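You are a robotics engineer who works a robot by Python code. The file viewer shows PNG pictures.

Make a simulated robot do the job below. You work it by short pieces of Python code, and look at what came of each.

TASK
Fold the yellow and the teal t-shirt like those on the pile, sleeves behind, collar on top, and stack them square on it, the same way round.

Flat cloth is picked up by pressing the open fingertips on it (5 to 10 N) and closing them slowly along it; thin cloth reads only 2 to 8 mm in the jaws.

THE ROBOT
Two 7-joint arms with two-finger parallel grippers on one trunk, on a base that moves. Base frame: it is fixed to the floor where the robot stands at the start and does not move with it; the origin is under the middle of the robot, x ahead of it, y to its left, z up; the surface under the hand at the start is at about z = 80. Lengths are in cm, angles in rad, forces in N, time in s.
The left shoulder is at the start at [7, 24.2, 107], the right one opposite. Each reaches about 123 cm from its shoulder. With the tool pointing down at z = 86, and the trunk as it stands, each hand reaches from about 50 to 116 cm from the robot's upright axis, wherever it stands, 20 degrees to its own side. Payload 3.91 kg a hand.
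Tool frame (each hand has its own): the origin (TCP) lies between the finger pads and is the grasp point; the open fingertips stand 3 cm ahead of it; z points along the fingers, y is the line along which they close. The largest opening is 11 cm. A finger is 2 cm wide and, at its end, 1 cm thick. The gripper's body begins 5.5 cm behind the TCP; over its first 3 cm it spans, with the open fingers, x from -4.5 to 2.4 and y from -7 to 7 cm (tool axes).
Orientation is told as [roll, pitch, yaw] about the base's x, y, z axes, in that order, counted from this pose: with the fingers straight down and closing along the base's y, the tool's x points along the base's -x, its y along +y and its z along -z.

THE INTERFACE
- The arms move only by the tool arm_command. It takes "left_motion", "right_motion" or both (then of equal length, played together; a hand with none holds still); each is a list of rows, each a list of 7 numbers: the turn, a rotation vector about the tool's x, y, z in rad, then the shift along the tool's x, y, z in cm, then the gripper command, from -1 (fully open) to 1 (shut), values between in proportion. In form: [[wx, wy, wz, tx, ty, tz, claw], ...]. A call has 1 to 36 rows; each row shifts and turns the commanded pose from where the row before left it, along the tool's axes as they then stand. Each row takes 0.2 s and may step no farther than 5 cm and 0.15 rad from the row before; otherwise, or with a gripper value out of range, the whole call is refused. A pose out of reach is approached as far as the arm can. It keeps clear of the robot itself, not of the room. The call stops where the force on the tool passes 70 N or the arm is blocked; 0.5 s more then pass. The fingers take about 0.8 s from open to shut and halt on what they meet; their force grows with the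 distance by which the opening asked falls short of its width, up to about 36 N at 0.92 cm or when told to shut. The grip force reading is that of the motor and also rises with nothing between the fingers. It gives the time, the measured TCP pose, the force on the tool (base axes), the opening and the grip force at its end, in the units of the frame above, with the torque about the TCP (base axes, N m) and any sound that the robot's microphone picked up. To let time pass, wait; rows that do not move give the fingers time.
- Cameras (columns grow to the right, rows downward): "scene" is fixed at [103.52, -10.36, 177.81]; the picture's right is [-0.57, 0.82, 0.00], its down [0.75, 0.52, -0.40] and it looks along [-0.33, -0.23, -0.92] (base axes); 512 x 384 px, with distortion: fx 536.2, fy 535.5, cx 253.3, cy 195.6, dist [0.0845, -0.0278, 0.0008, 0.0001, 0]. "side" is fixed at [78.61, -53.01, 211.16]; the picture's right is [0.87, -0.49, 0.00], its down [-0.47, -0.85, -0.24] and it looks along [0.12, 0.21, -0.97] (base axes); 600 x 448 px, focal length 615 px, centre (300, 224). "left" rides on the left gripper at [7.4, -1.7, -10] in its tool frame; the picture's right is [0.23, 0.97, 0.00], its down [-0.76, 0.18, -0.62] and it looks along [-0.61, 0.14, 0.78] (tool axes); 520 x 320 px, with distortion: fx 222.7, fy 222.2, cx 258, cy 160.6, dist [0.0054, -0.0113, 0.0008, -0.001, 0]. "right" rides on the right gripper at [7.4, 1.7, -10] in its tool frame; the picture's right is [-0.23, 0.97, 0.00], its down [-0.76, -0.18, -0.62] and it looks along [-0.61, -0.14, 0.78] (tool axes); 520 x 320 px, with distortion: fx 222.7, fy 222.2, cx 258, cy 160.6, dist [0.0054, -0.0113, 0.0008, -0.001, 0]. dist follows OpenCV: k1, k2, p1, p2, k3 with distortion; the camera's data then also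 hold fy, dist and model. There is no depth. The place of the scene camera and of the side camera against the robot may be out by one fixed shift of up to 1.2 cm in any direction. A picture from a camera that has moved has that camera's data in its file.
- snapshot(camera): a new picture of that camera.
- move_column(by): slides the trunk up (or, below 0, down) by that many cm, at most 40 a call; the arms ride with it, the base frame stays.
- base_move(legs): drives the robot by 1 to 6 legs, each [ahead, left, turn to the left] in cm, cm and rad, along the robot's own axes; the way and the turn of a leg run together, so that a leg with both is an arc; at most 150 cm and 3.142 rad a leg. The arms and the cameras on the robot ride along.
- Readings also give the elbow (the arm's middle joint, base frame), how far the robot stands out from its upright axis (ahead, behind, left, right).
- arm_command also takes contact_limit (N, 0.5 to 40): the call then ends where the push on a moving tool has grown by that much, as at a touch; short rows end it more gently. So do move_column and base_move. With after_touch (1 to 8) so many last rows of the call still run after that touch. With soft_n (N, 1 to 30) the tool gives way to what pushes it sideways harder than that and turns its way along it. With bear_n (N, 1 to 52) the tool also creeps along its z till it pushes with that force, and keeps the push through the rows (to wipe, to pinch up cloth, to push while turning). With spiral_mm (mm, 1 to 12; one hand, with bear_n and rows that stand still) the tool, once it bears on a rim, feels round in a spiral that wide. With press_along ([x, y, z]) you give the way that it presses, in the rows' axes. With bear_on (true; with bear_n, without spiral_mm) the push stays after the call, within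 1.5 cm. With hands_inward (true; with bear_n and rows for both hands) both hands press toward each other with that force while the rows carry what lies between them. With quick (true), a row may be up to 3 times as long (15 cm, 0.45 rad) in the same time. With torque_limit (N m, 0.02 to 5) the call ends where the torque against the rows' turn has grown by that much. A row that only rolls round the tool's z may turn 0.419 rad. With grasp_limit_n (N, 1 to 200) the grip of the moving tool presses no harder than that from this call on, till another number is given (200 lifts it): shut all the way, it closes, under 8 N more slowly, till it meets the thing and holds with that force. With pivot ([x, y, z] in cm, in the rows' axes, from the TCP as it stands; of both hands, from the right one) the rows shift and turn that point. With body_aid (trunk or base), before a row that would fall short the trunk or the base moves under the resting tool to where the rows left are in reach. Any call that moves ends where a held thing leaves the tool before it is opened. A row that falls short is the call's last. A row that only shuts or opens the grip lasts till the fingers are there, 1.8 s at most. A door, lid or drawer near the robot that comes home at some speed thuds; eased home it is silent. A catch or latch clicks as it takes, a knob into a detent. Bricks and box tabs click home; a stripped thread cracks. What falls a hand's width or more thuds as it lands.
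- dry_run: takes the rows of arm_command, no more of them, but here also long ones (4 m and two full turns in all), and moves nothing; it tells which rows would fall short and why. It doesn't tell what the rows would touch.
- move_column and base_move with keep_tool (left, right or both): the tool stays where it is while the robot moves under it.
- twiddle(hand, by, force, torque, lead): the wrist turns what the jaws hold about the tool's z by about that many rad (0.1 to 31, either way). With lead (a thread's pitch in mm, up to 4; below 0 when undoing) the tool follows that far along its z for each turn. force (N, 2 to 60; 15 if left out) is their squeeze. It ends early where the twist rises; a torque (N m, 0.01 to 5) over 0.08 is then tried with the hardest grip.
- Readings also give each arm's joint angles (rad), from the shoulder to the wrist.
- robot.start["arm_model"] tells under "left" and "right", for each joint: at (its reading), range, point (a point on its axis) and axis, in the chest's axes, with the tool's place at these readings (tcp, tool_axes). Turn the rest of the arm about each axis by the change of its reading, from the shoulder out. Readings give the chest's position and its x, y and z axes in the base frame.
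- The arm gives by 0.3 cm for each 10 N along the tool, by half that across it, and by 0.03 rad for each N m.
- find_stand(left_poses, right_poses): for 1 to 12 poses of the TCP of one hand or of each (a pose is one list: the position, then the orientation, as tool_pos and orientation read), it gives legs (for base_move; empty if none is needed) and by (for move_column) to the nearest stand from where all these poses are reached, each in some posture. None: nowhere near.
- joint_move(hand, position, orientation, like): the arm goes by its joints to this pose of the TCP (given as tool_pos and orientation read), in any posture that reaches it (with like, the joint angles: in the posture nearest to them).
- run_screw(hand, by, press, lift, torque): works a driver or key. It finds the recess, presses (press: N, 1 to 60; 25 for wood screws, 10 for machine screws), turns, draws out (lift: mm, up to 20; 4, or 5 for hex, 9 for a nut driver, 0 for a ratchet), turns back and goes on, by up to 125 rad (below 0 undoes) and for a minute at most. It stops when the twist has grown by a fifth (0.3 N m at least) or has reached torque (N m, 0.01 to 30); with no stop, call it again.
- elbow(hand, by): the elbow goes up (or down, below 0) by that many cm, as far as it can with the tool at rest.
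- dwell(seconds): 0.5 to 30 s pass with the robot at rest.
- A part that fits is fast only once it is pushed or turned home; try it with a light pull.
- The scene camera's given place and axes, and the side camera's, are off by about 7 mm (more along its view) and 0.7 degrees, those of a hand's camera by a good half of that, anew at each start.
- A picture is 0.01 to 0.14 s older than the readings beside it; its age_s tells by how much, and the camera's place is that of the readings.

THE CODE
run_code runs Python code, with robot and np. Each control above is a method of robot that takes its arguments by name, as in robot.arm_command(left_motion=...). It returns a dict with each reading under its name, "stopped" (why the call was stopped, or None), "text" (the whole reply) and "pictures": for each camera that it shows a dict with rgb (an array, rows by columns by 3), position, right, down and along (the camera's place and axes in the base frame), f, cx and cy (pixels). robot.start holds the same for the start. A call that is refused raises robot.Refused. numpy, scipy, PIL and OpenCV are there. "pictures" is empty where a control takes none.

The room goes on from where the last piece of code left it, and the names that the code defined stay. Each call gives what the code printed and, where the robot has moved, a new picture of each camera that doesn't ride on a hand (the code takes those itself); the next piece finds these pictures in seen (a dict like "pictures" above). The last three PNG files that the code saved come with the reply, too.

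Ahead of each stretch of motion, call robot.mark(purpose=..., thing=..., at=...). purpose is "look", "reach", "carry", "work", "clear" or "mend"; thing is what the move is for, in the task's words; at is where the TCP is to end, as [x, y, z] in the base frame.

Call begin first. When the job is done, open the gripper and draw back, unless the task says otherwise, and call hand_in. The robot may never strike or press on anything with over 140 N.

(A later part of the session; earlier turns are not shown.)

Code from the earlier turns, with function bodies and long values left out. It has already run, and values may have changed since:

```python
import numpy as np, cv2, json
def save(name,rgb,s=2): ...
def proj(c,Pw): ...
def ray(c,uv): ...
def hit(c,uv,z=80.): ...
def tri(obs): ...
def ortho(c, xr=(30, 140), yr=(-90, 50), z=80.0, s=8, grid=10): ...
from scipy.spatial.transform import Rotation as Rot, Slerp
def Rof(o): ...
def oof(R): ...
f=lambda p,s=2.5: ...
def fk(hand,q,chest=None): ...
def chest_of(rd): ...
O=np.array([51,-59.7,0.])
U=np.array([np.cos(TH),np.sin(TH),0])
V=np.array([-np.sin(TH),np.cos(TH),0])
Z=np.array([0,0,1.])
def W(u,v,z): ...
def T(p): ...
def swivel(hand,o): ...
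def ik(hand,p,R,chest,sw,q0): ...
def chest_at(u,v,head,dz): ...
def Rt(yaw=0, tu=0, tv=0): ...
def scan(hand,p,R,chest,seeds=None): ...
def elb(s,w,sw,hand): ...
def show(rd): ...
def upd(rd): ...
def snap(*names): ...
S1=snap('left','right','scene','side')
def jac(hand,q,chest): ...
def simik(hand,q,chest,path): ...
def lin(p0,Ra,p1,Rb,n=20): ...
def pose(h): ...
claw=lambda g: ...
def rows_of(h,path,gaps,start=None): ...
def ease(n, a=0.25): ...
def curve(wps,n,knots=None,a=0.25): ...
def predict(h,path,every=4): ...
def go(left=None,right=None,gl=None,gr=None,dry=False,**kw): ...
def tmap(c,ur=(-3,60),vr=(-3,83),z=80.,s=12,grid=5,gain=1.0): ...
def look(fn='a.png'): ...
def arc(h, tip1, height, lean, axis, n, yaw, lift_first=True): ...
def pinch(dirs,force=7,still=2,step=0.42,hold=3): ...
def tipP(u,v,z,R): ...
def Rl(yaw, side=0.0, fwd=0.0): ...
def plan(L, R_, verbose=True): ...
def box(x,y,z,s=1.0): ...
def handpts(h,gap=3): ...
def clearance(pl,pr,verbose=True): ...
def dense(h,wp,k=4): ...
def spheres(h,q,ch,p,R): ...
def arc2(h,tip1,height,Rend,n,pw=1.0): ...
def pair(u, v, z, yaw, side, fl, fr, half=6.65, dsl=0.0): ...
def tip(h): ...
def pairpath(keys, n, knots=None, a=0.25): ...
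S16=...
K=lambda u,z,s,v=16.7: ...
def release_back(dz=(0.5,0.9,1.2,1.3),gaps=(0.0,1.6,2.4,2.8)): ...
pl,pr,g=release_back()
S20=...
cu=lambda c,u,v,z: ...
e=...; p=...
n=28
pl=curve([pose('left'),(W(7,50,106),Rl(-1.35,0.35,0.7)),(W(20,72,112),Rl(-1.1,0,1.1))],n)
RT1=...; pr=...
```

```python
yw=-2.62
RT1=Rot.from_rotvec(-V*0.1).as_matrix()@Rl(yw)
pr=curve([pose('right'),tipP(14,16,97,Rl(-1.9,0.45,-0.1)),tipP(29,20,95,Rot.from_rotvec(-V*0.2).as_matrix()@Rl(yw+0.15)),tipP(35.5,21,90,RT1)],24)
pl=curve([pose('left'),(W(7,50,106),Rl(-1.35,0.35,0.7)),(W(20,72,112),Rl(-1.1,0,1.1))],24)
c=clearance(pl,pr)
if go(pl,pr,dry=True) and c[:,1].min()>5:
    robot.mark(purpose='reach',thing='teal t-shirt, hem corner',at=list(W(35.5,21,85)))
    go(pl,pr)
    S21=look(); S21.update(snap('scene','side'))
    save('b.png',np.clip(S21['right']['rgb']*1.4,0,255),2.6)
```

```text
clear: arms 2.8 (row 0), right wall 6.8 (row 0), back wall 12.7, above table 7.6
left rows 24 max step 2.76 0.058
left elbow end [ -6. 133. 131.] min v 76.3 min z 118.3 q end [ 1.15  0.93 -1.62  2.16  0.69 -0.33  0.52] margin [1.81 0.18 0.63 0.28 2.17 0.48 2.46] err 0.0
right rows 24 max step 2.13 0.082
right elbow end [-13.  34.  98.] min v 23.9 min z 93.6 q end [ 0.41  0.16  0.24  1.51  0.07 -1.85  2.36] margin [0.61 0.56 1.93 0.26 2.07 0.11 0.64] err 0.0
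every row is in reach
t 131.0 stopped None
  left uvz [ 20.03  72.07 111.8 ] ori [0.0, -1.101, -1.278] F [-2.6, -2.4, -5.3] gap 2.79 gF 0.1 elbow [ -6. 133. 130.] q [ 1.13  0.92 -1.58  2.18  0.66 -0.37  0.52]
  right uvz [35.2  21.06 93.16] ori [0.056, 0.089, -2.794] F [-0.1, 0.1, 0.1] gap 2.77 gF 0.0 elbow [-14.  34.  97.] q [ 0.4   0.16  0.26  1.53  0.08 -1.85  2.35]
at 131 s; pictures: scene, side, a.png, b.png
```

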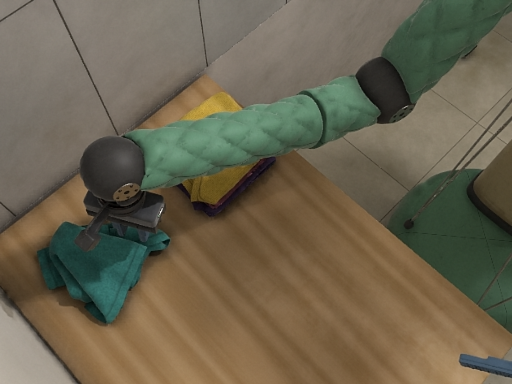

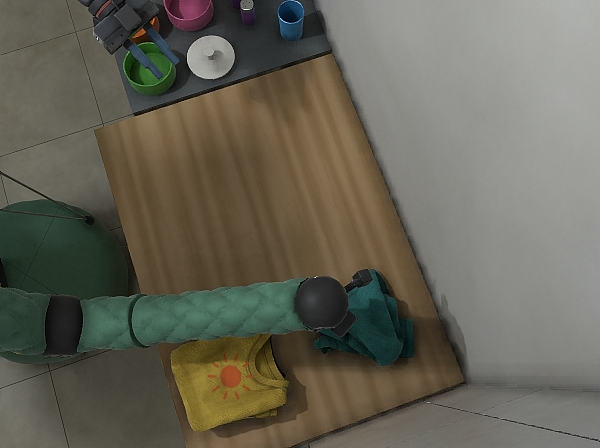

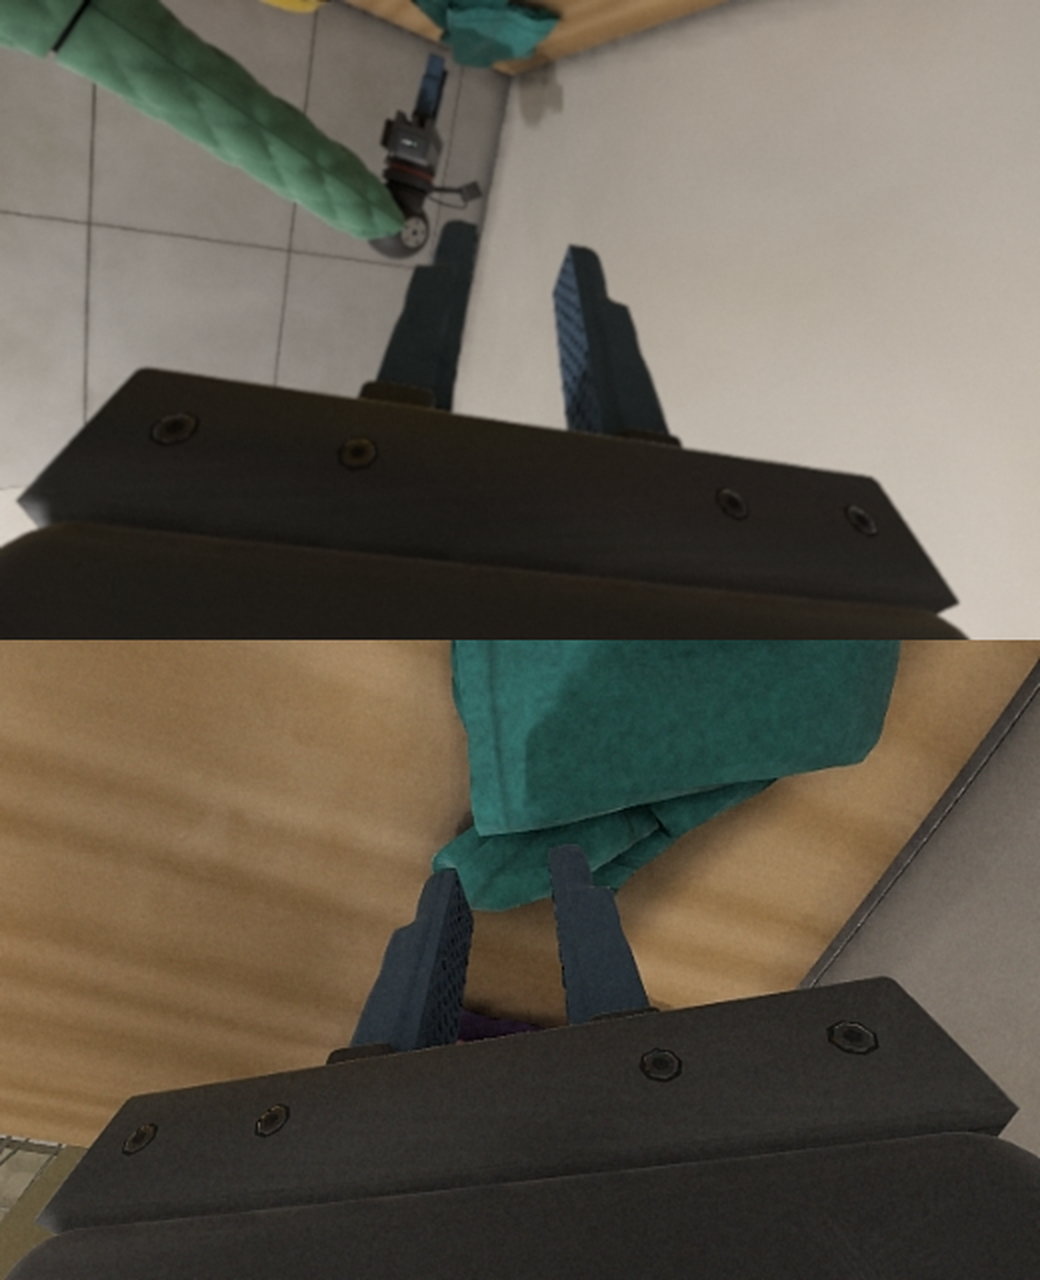

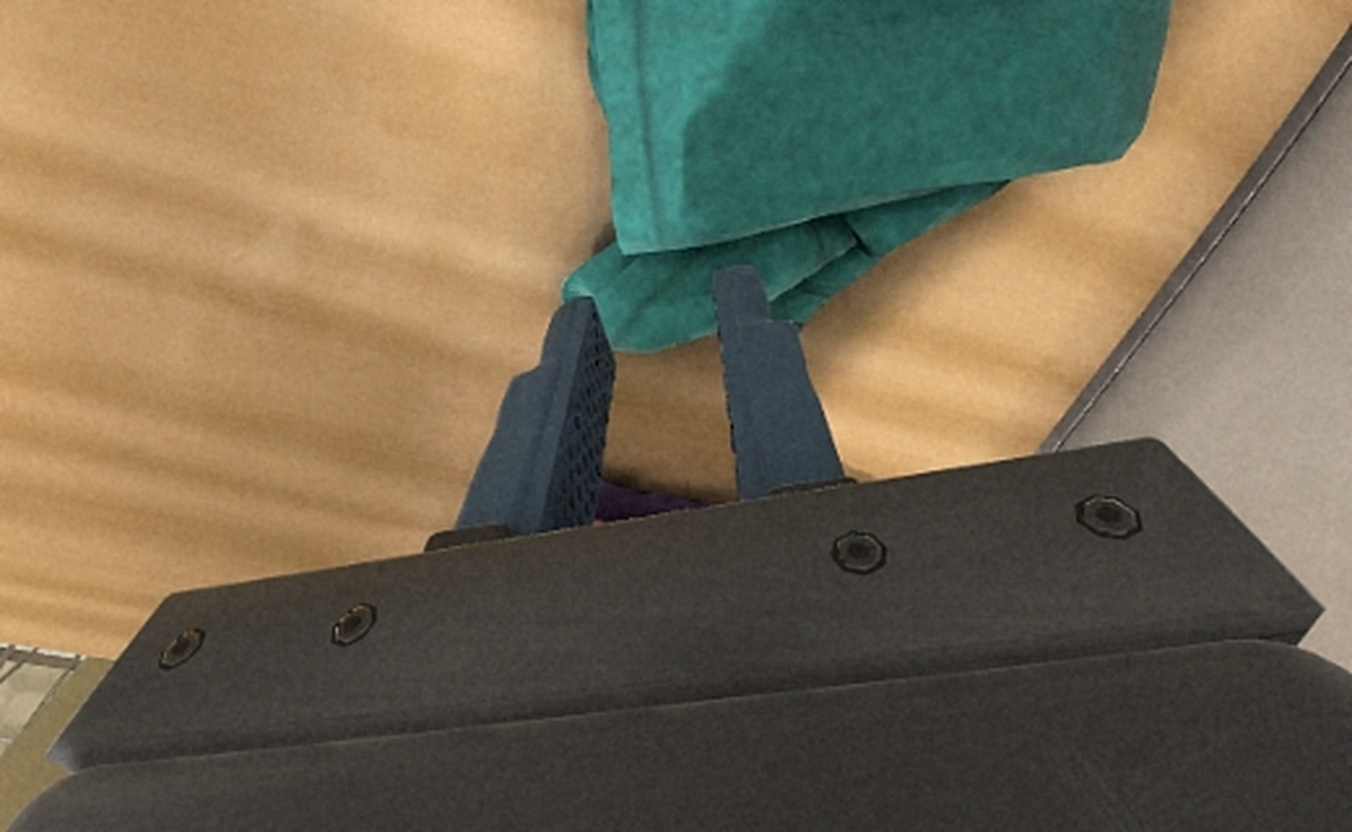

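```python
p,e=tri([(S21['right'],f((623,254),2.6)),(S1['right'],f((795,229))),(S16['right'],f((566,889-640),2))]); print('corner',T(p).round(2),e)
zc=p[2]; c0=T(hit(S21['right'],f((623,254),2.6),zc)); hemd=T(hit(S21['right'],f((608,130),2.6),zc+.3))-c0; seam=T(hit(S21['right'],f((780,228),2.6),zc))-c0
hemd[2]=0; seam[2]=0; hemd/=np.linalg.norm(hemd); seam/=np.linalg.norm(seam); print(c0.round(2),hemd.round(2),seam.round(2), T(O+RT1[:,1]).round(2))
g=c0+2.2*seam+1.35*hemd; print('grip',g.round(2))
pr=curve([pose('right'),tipP(g[0],g[1],zc+0.8,RT1)],5)+[tipP(g[0],g[1],z,RT1) for z in np.arange(zc+0.4,80.3,-0.4)]
rd=go(right=pr,contact_limit=2.5); print(tip('right').round(2))
S22=snap('right'); save('b.png',np.clip(S22['right']['rgb']*1.4,0,255),2.6)
```

```text
corner [34.97 22.14 83.58] [array([3.3, 2.8]), array([1.2, 2.5]), array([-2.1, -0.9])]
[35.13 22.49 83.58] [0.94 0.35 0.  ] [ 0.43 -0.9   0.  ] [ 0.5  -0.87  0.05]
grip [37.35 20.99 83.58]
t 135.7 stopped stopped in row 14 (right hand): the force on the tool changed by as much as was asked; the commanded pose now lies on the row's line, as far along as the tool got
  left uvz [ 20.03  72.05 111.77] ori [-0.002, -1.101, -1.278] F [-2.5, -2.3, -5.3] gap 2.79 gF 0.0 elbow [ -6. 133. 130.] q [ 1.13  0.92 -1.58  2.18  0.66 -0.37  0.52]
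  right uvz [37.15 21.01 84.56] ori [0.047, 0.084, -2.803] F [-0.4, 0.2, 1.5] gap 2.77 gF 0.1 elbow [-13.  35.  97.] q [ 0.41  0.15  0.25  1.35  0.06 -1.68  2.35]
[37.44 21.01 81.57]
at 136 s; pictures: scene, side, b.png
```

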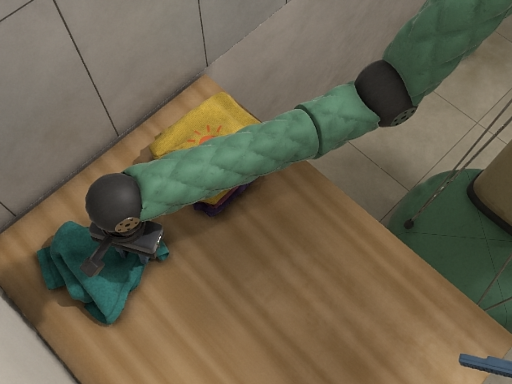

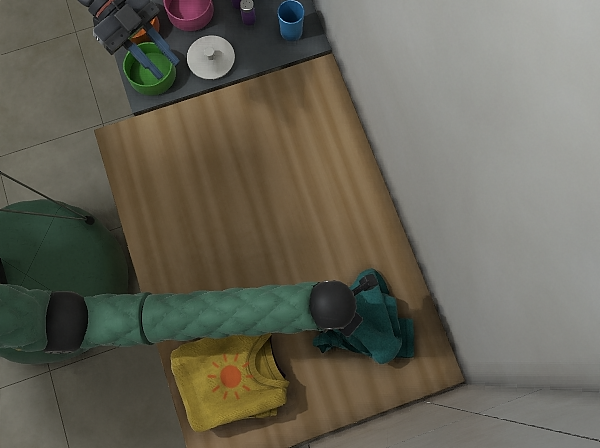

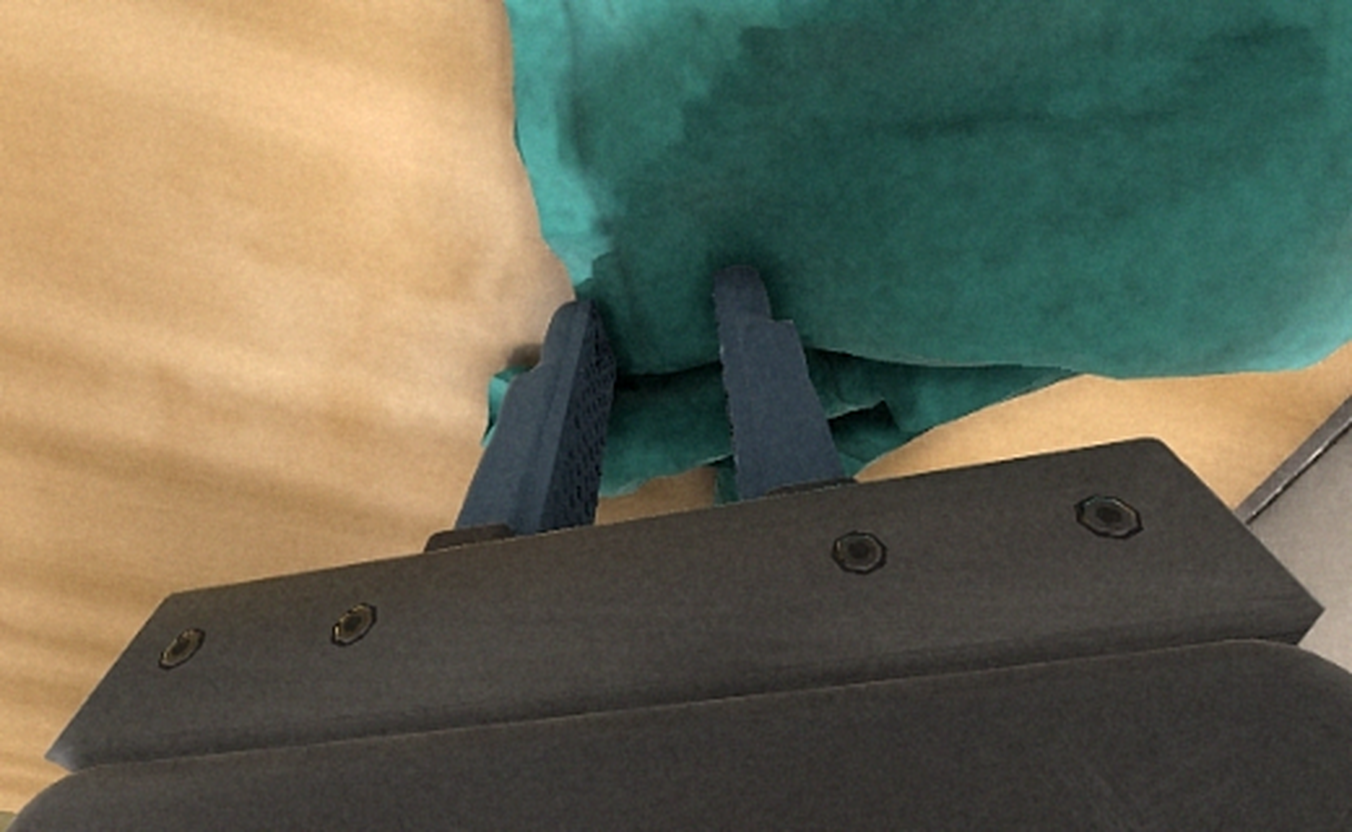

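```python
rd=pinch({'right':np.zeros(3)},force=4,still=1)
S23=snap('right'); save('b.png',np.clip(S23['right']['rgb']*1.5,0,255),2.6)
```

```text
t 143.5 stopped None
  left uvz [ 20.01  72.06 111.8 ] ori [-0.002, -1.101, -1.278] F [-2.4, -2.4, -5.3] gap 2.79 gF 0.0 elbow [ -6. 133. 130.] q [ 1.13  0.92 -1.58  2.17  0.66 -0.37  0.52]
  right uvz [37.14 21.   84.27] ori [0.052, 0.086, -2.803] F [-0.5, -0.2, 4.5] gap 0.64 gF 12.5 elbow [-13.  35.  97.] q [ 0.4   0.15  0.25  1.35  0.06 -1.67  2.35]
at 144 s; pictures: scene, side, b.png
```

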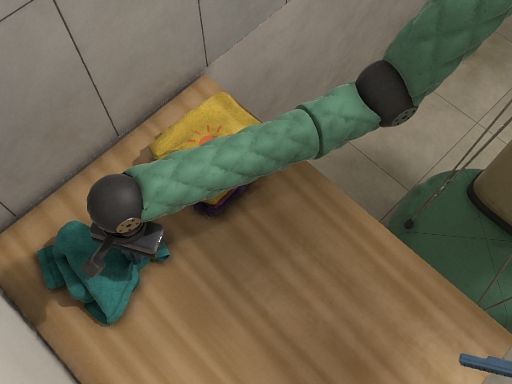

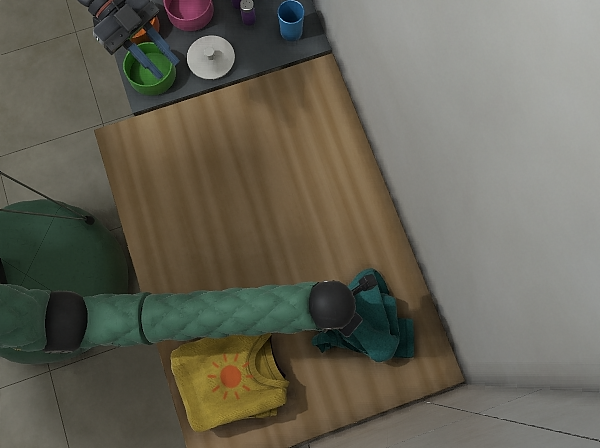

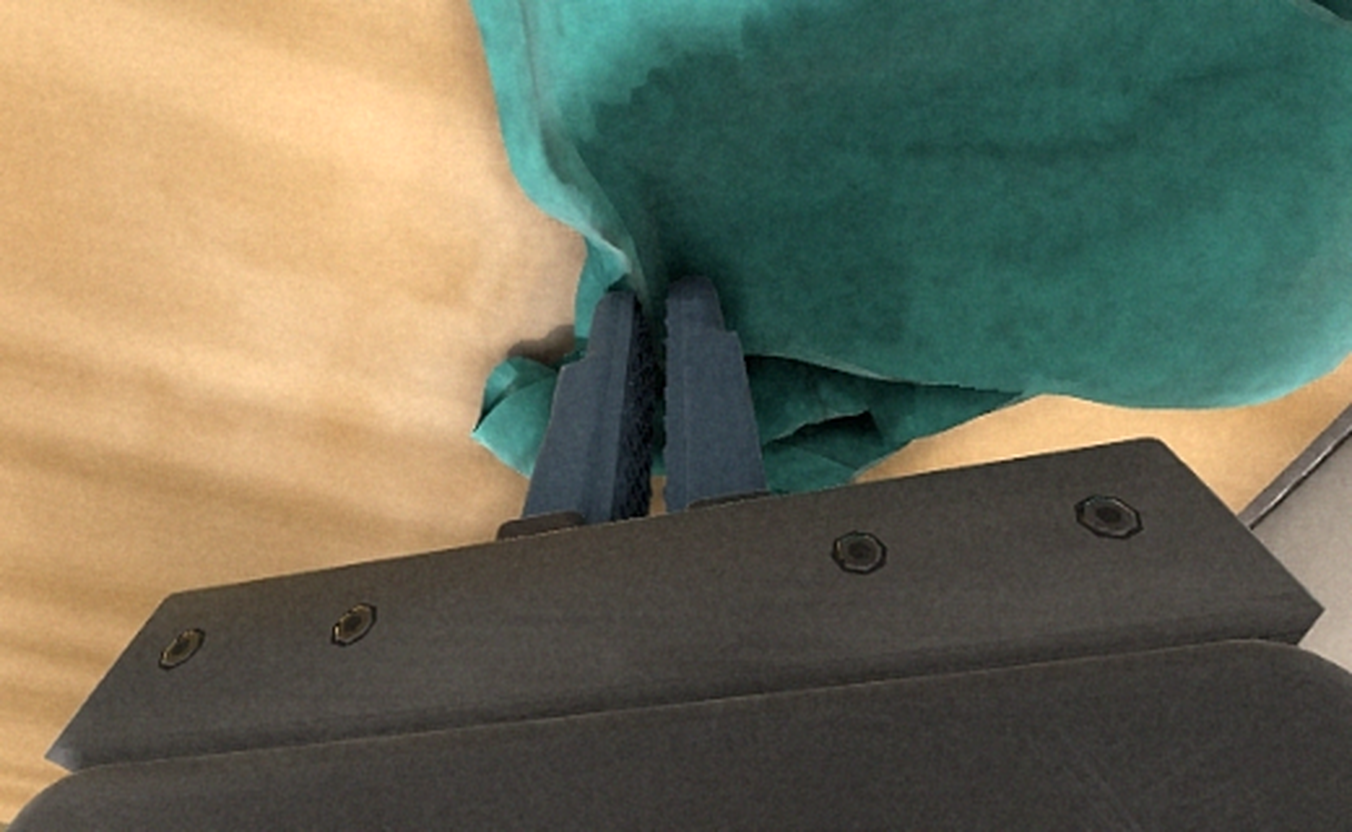

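```python
pr=curve([pose('right'),tipP(39,21,90,Rt(-2.55,0.2)),tipP(41,25,106,Rt(-2.2,0.55))],14)
c=clearance(None,pr)
if go(right=pr,dry=True):
    robot.mark(purpose='work',thing='teal t-shirt, lift by the hem to open it out',at=list(W(37,42,140)))
    go(right=pr)
    S24=look(); S24.update(snap('scene','side')); save('b.png',np.clip(S24['scene']['rgb']*1.3,0,255),2.2)
```

```text
clear: arms 36.0 (row 13), right wall 13.4 (row 4), back wall 10.6, above table 9.4
right rows 14 max step 2.21 0.066
right elbow end [-12.  32.  98.] min v 32.4 min z 97.6 q end [ 0.42  0.2   0.18  1.77  0.21 -1.68  2.07] margin [1.56 0.55 2.32 0.75 2.65 0.27 0.65] err 0.0
every row is in reach
t 146.9 stopped None
  left uvz [ 20.03  72.04 111.79] ori [-0.002, -1.101, -1.278] F [-2.4, -2.4, -5.1] gap 2.79 gF 0.1 elbow [ -6. 133. 130.] q [ 1.13  0.92 -1.58  2.18  0.66 -0.37  0.52]
  right uvz [ 39.44  24.84 108.44] ori [0.452, 0.316, -2.311] F [-0.4, 0.0, -0.6] gap 0.51 gF 36.0 elbow [-13.  33.  98.] q [ 0.42  0.19  0.2   1.77  0.22 -1.67  2.06]
at 148 s; pictures: scene, side, a.png, b.png
```

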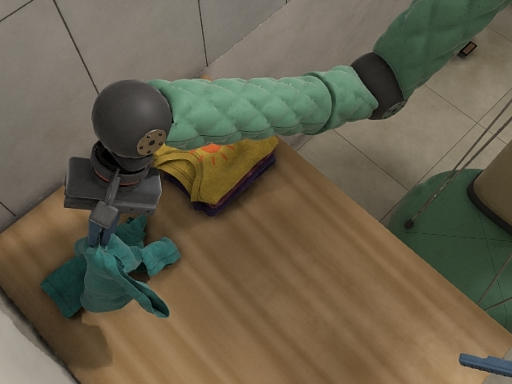

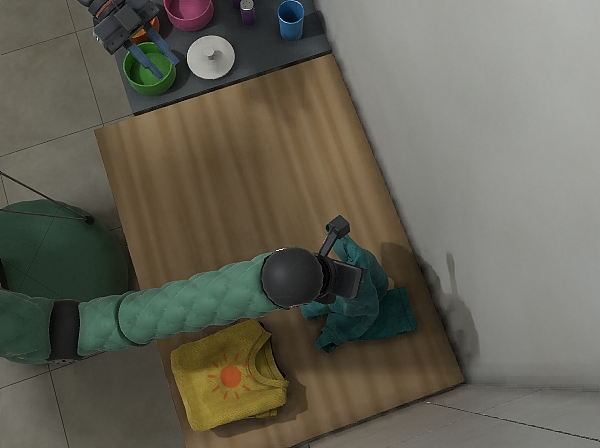

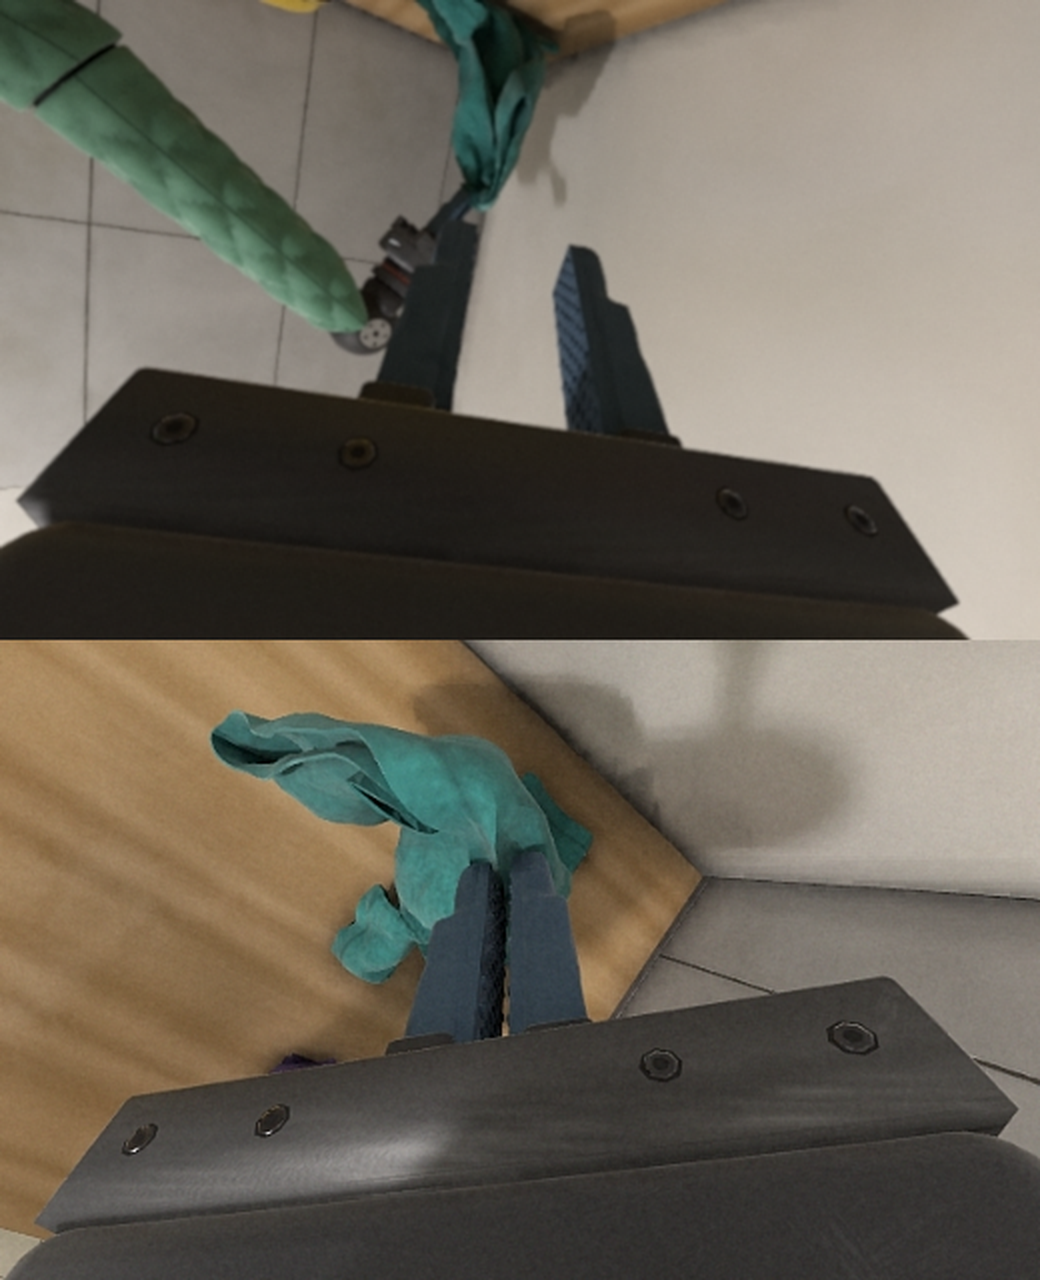

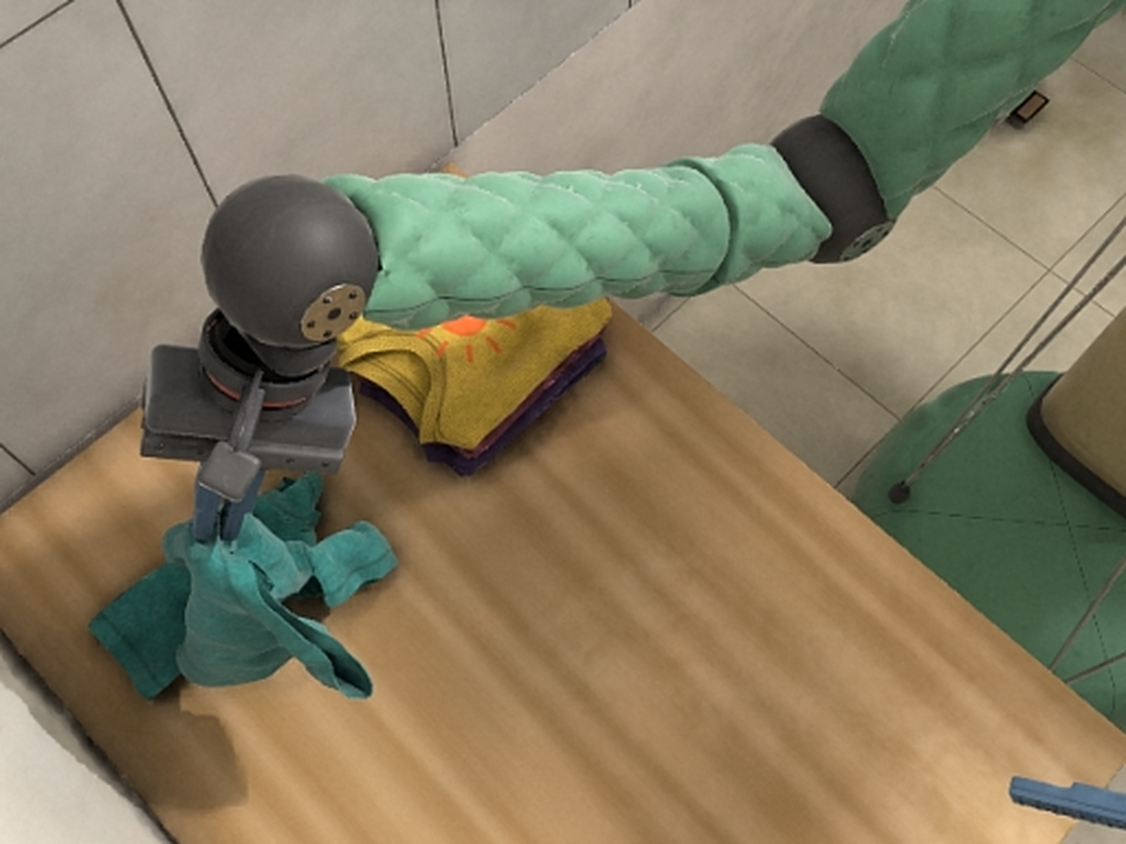

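```python
pr=curve([pose('right'),tipP(41,31,124,Rt(-1.9,0.95)),tipP(39,43,137,Rt(-1.6,1.2))],18)
c=clearance(None,pr)
if go(right=pr,dry=True):
    go(right=pr)
    S25=look(); S25.update(snap('scene','side'))
    save('a.png',np.clip(S25['left']['rgb'][::-1,::-1]*1.3,0,255),2.6); save('c.png',np.clip(S25['right']['rgb']*1.3,0,255),2); save('b.png',np.clip(S25['scene']['rgb']*1.3,0,255),2.2)
```

```text
clear: arms 29.5 (row 17), right wall 17.8 (row 0), back wall 14.9, above table 11.8
right rows 18 max step 2.49 0.067
right elbow end [ -6.  32. 103.] min v 31.0 min z 98.3 q end [ 0.58  0.23 -0.12  2.17  0.11 -1.52  1.83] margin [1.58 0.59 2.37 0.34 2.62 0.32 0.95] err 0.0
every row is in reach
t 151.6 stopped None
  left uvz [ 20.03  72.07 111.8 ] ori [-0.002, -1.101, -1.278] F [-2.7, -2.0, -5.1] gap 2.79 gF 0.1 elbow [ -6. 133. 130.] q [ 1.13  0.92 -1.58  2.18  0.66 -0.37  0.52]
  right uvz [ 36.    43.04 138.  ] ori [1.206, 0.028, -1.756] F [-0.7, -0.3, -0.1] gap 0.46 gF 36.3 elbow [ -6.  32. 102.] q [ 0.56  0.23 -0.12  2.18  0.11 -1.51  1.83]
at 152 s; pictures: scene, side, a.png, c.png, b.png
```

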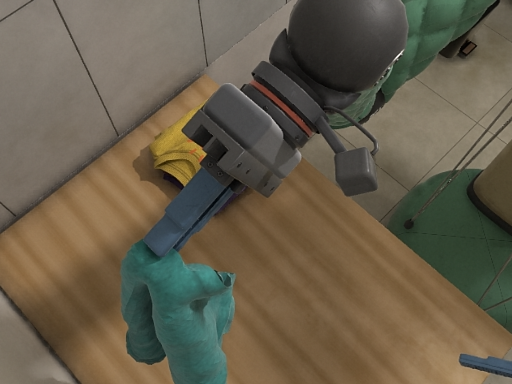

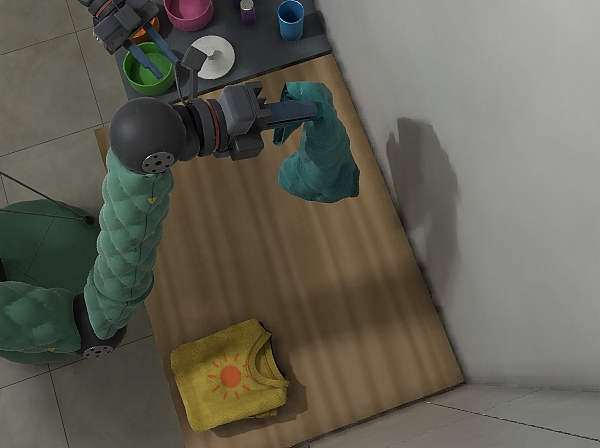

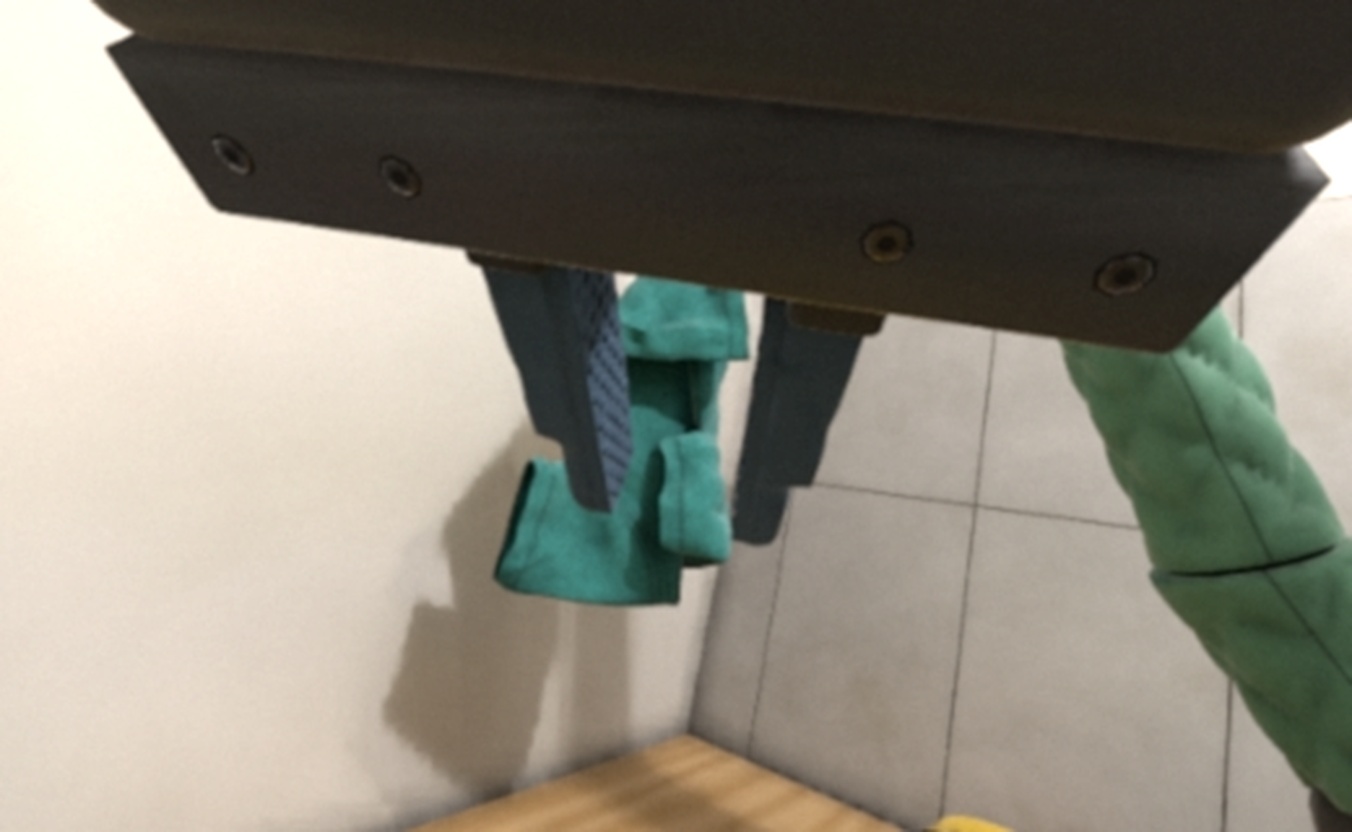

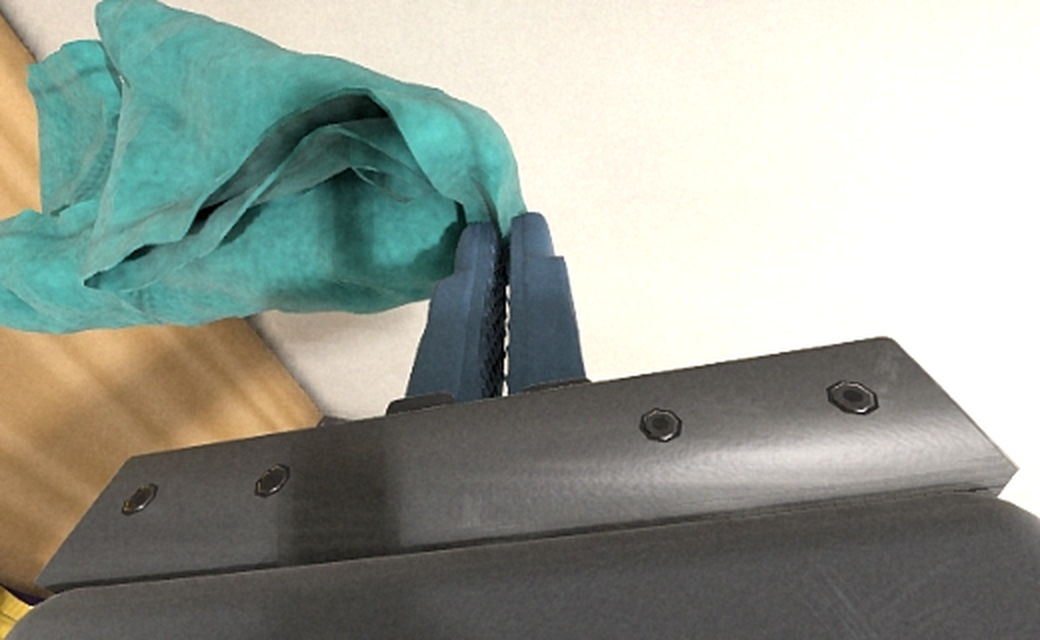

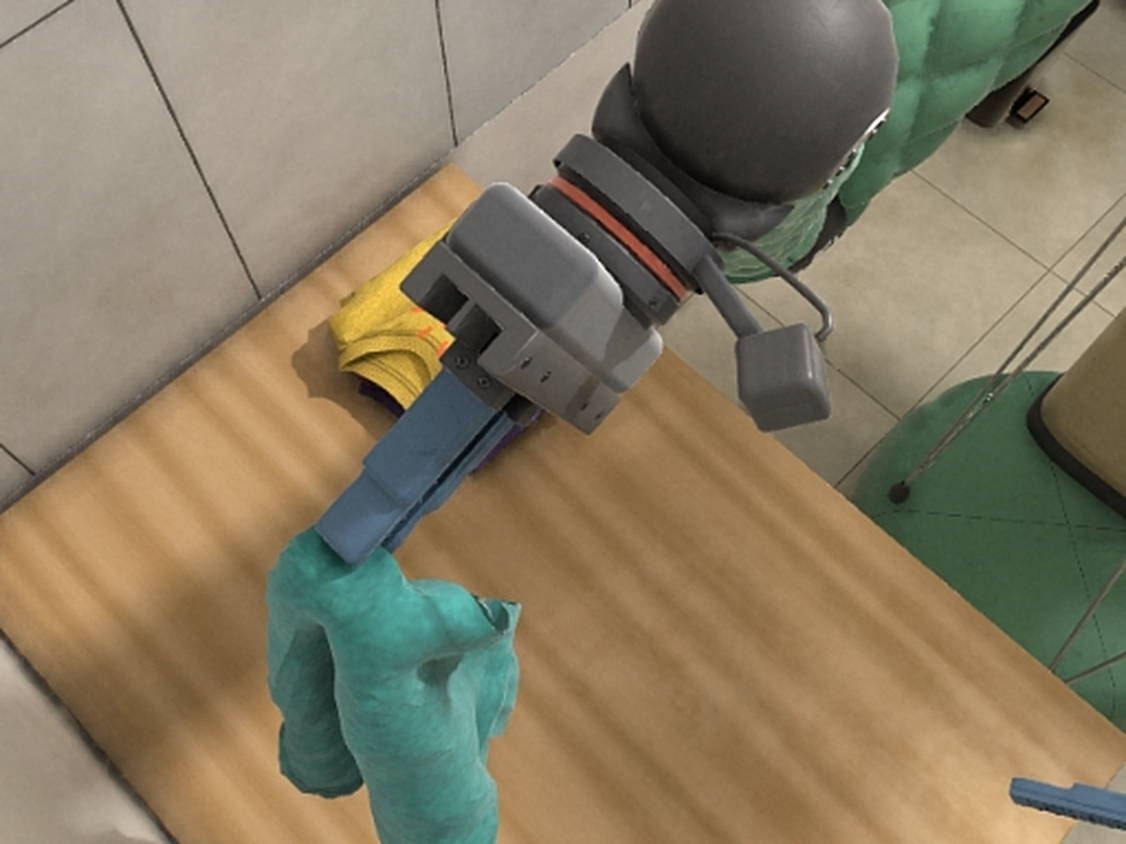

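```python
fl_=lambda p,s=2.6: np.array([519,319])-f(p,s)
p,e=tri([(S25['left'],fl_((748,358))),(S25['right'],f((86,286),2))]); print('corner B',T(p).round(1),e)
p2,e=tri([(S25['left'],fl_((622,352))),(S25['right'],f((103,5),2))]); print('seam far',T(p2).round(1),e)
print('in side',proj(S25['side'],p)[0].round(),'scene',proj(S25['scene'],p)[0].round())
p3,e=tri([(S25['left'],fl_((660,440))),(S25['right'],f((98,42),2))]); print('sleeve',T(p3).round(1),e)
c=S25['left']; d=ray(c,fl_((678,603))); print(T(c['position']).round(1),[T(c['position']+d*t).round(1) for t in (30,35,40)])
save('a.png',np.hstack([cv2.resize(np.clip(S25['side']['rgb'][60:220,250:380]*1.8,0,255).astype(np.uint8),None,fx=5,fy=5,interpolation=cv2.INTER_CUBIC),cv2.resize(np.clip(S25['right']['rgb'][0:200,0:160]*1.3,0,255).astype(np.uint8),None,fx=4,fy=4,interpolation=cv2.INTER_CUBIC)]),1)
save('b.png',cv2.resize(np.clip(S25['left']['rgb'][::-1,::-1][95:245,180:310]*1.4,0,255).astype(np.uint8),None,fx=6,fy=6,interpolation=cv2.INTER_CUBIC),1)
```

```text
corner B [ 33.6  45.8 122.8] [array([-0.6, -0.2]), array([ 0.8, -1.6])]
seam far [ 40.6  53.  121.2] [array([3.1, 2.8]), array([-2.5, 10.2])]
in side [275. 140.] scene [234. 271.]
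sleeve [ 39.8  50.9 116.8] [array([13. , 10.6]), array([-15.1,  32.5])]
[ 13.   82.2 109.7] [array([ 29.5,  55.5, 105.8]), array([ 32.2,  51.1, 105.2]), array([ 35. ,  46.6, 104.6])]
at 152 s; pictures: a.png, b.png
```

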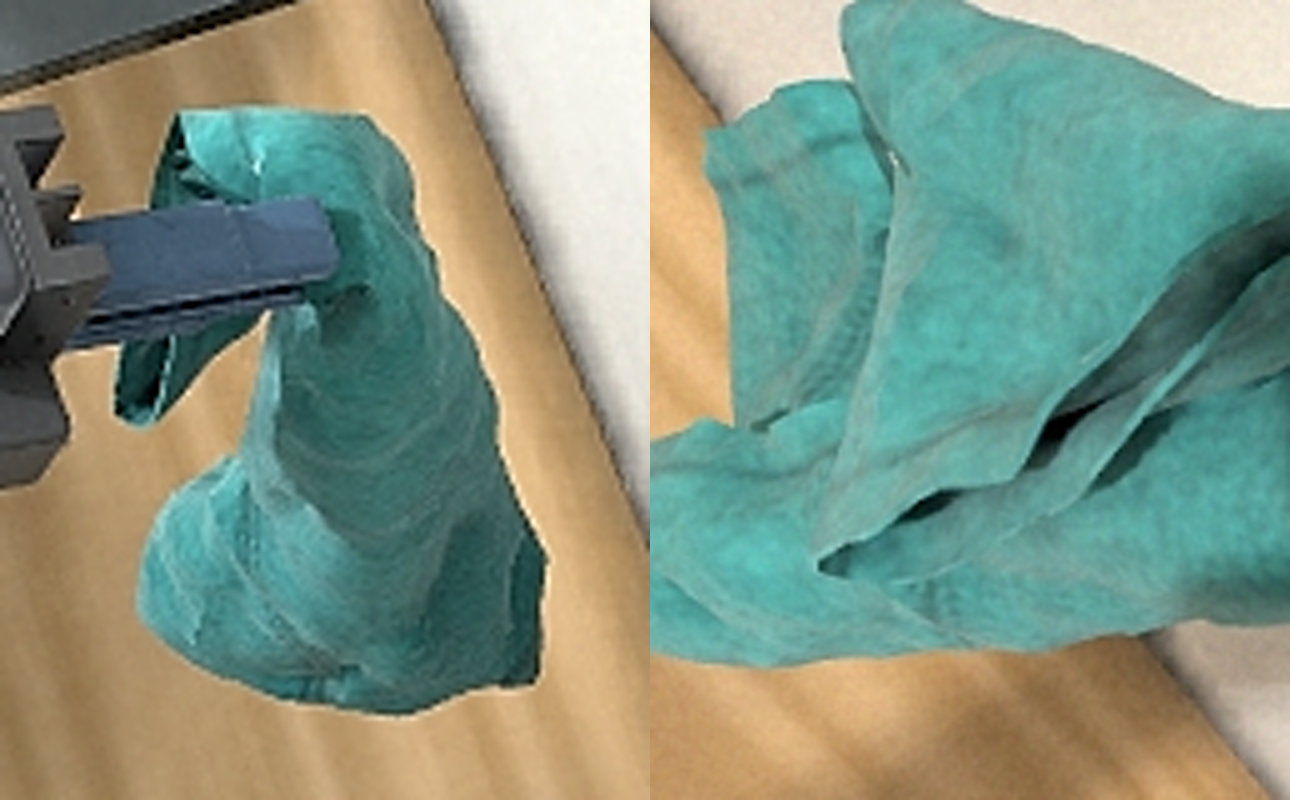

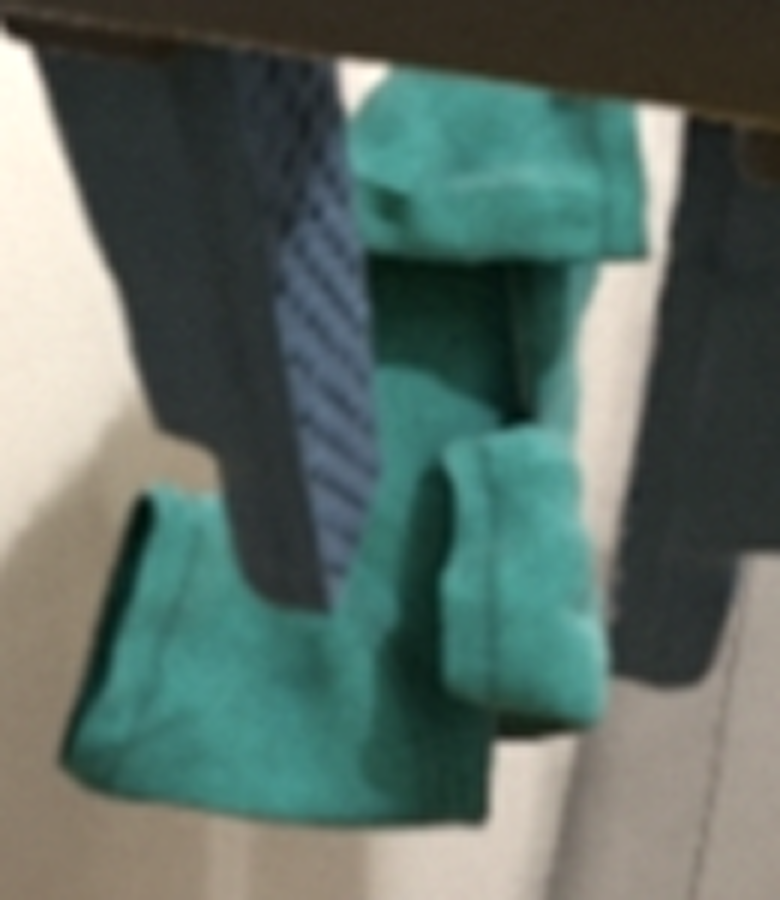

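```python
def crop(c,x0,x1,y0,y1,s,gain=1.3,clahe=True):
    im=np.asarray(c['rgb'])[y0:y1,x0:x1].astype(np.uint8)
    im=cv2.resize(im,None,fx=s,fy=s,interpolation=cv2.INTER_CUBIC)
    if clahe:
        lab=cv2.cvtColor(im,cv2.COLOR_RGB2LAB); lab[...,0]=cv2.createCLAHE(2.5,(4,4)).apply(lab[...,0]); im=cv2.cvtColor(lab,cv2.COLOR_LAB2RGB)
    return np.clip(im*gain,0,255).astype(np.uint8)
save('a.png',crop(S25['right'],0,290,0,180,4.6,1.0),1)
save('b.png',crop(S24['right'],90,310,20,180,6,1.1),1)
save('c.png',np.hstack([crop(S24['left'],195,295,0,120,6.5,1.2)[::-1,::-1],crop(S24['scene'],70,180,210,330,6.5,1.2)]),1)
```

```text
at 152 s; pictures: a.png, b.png, c.png
```

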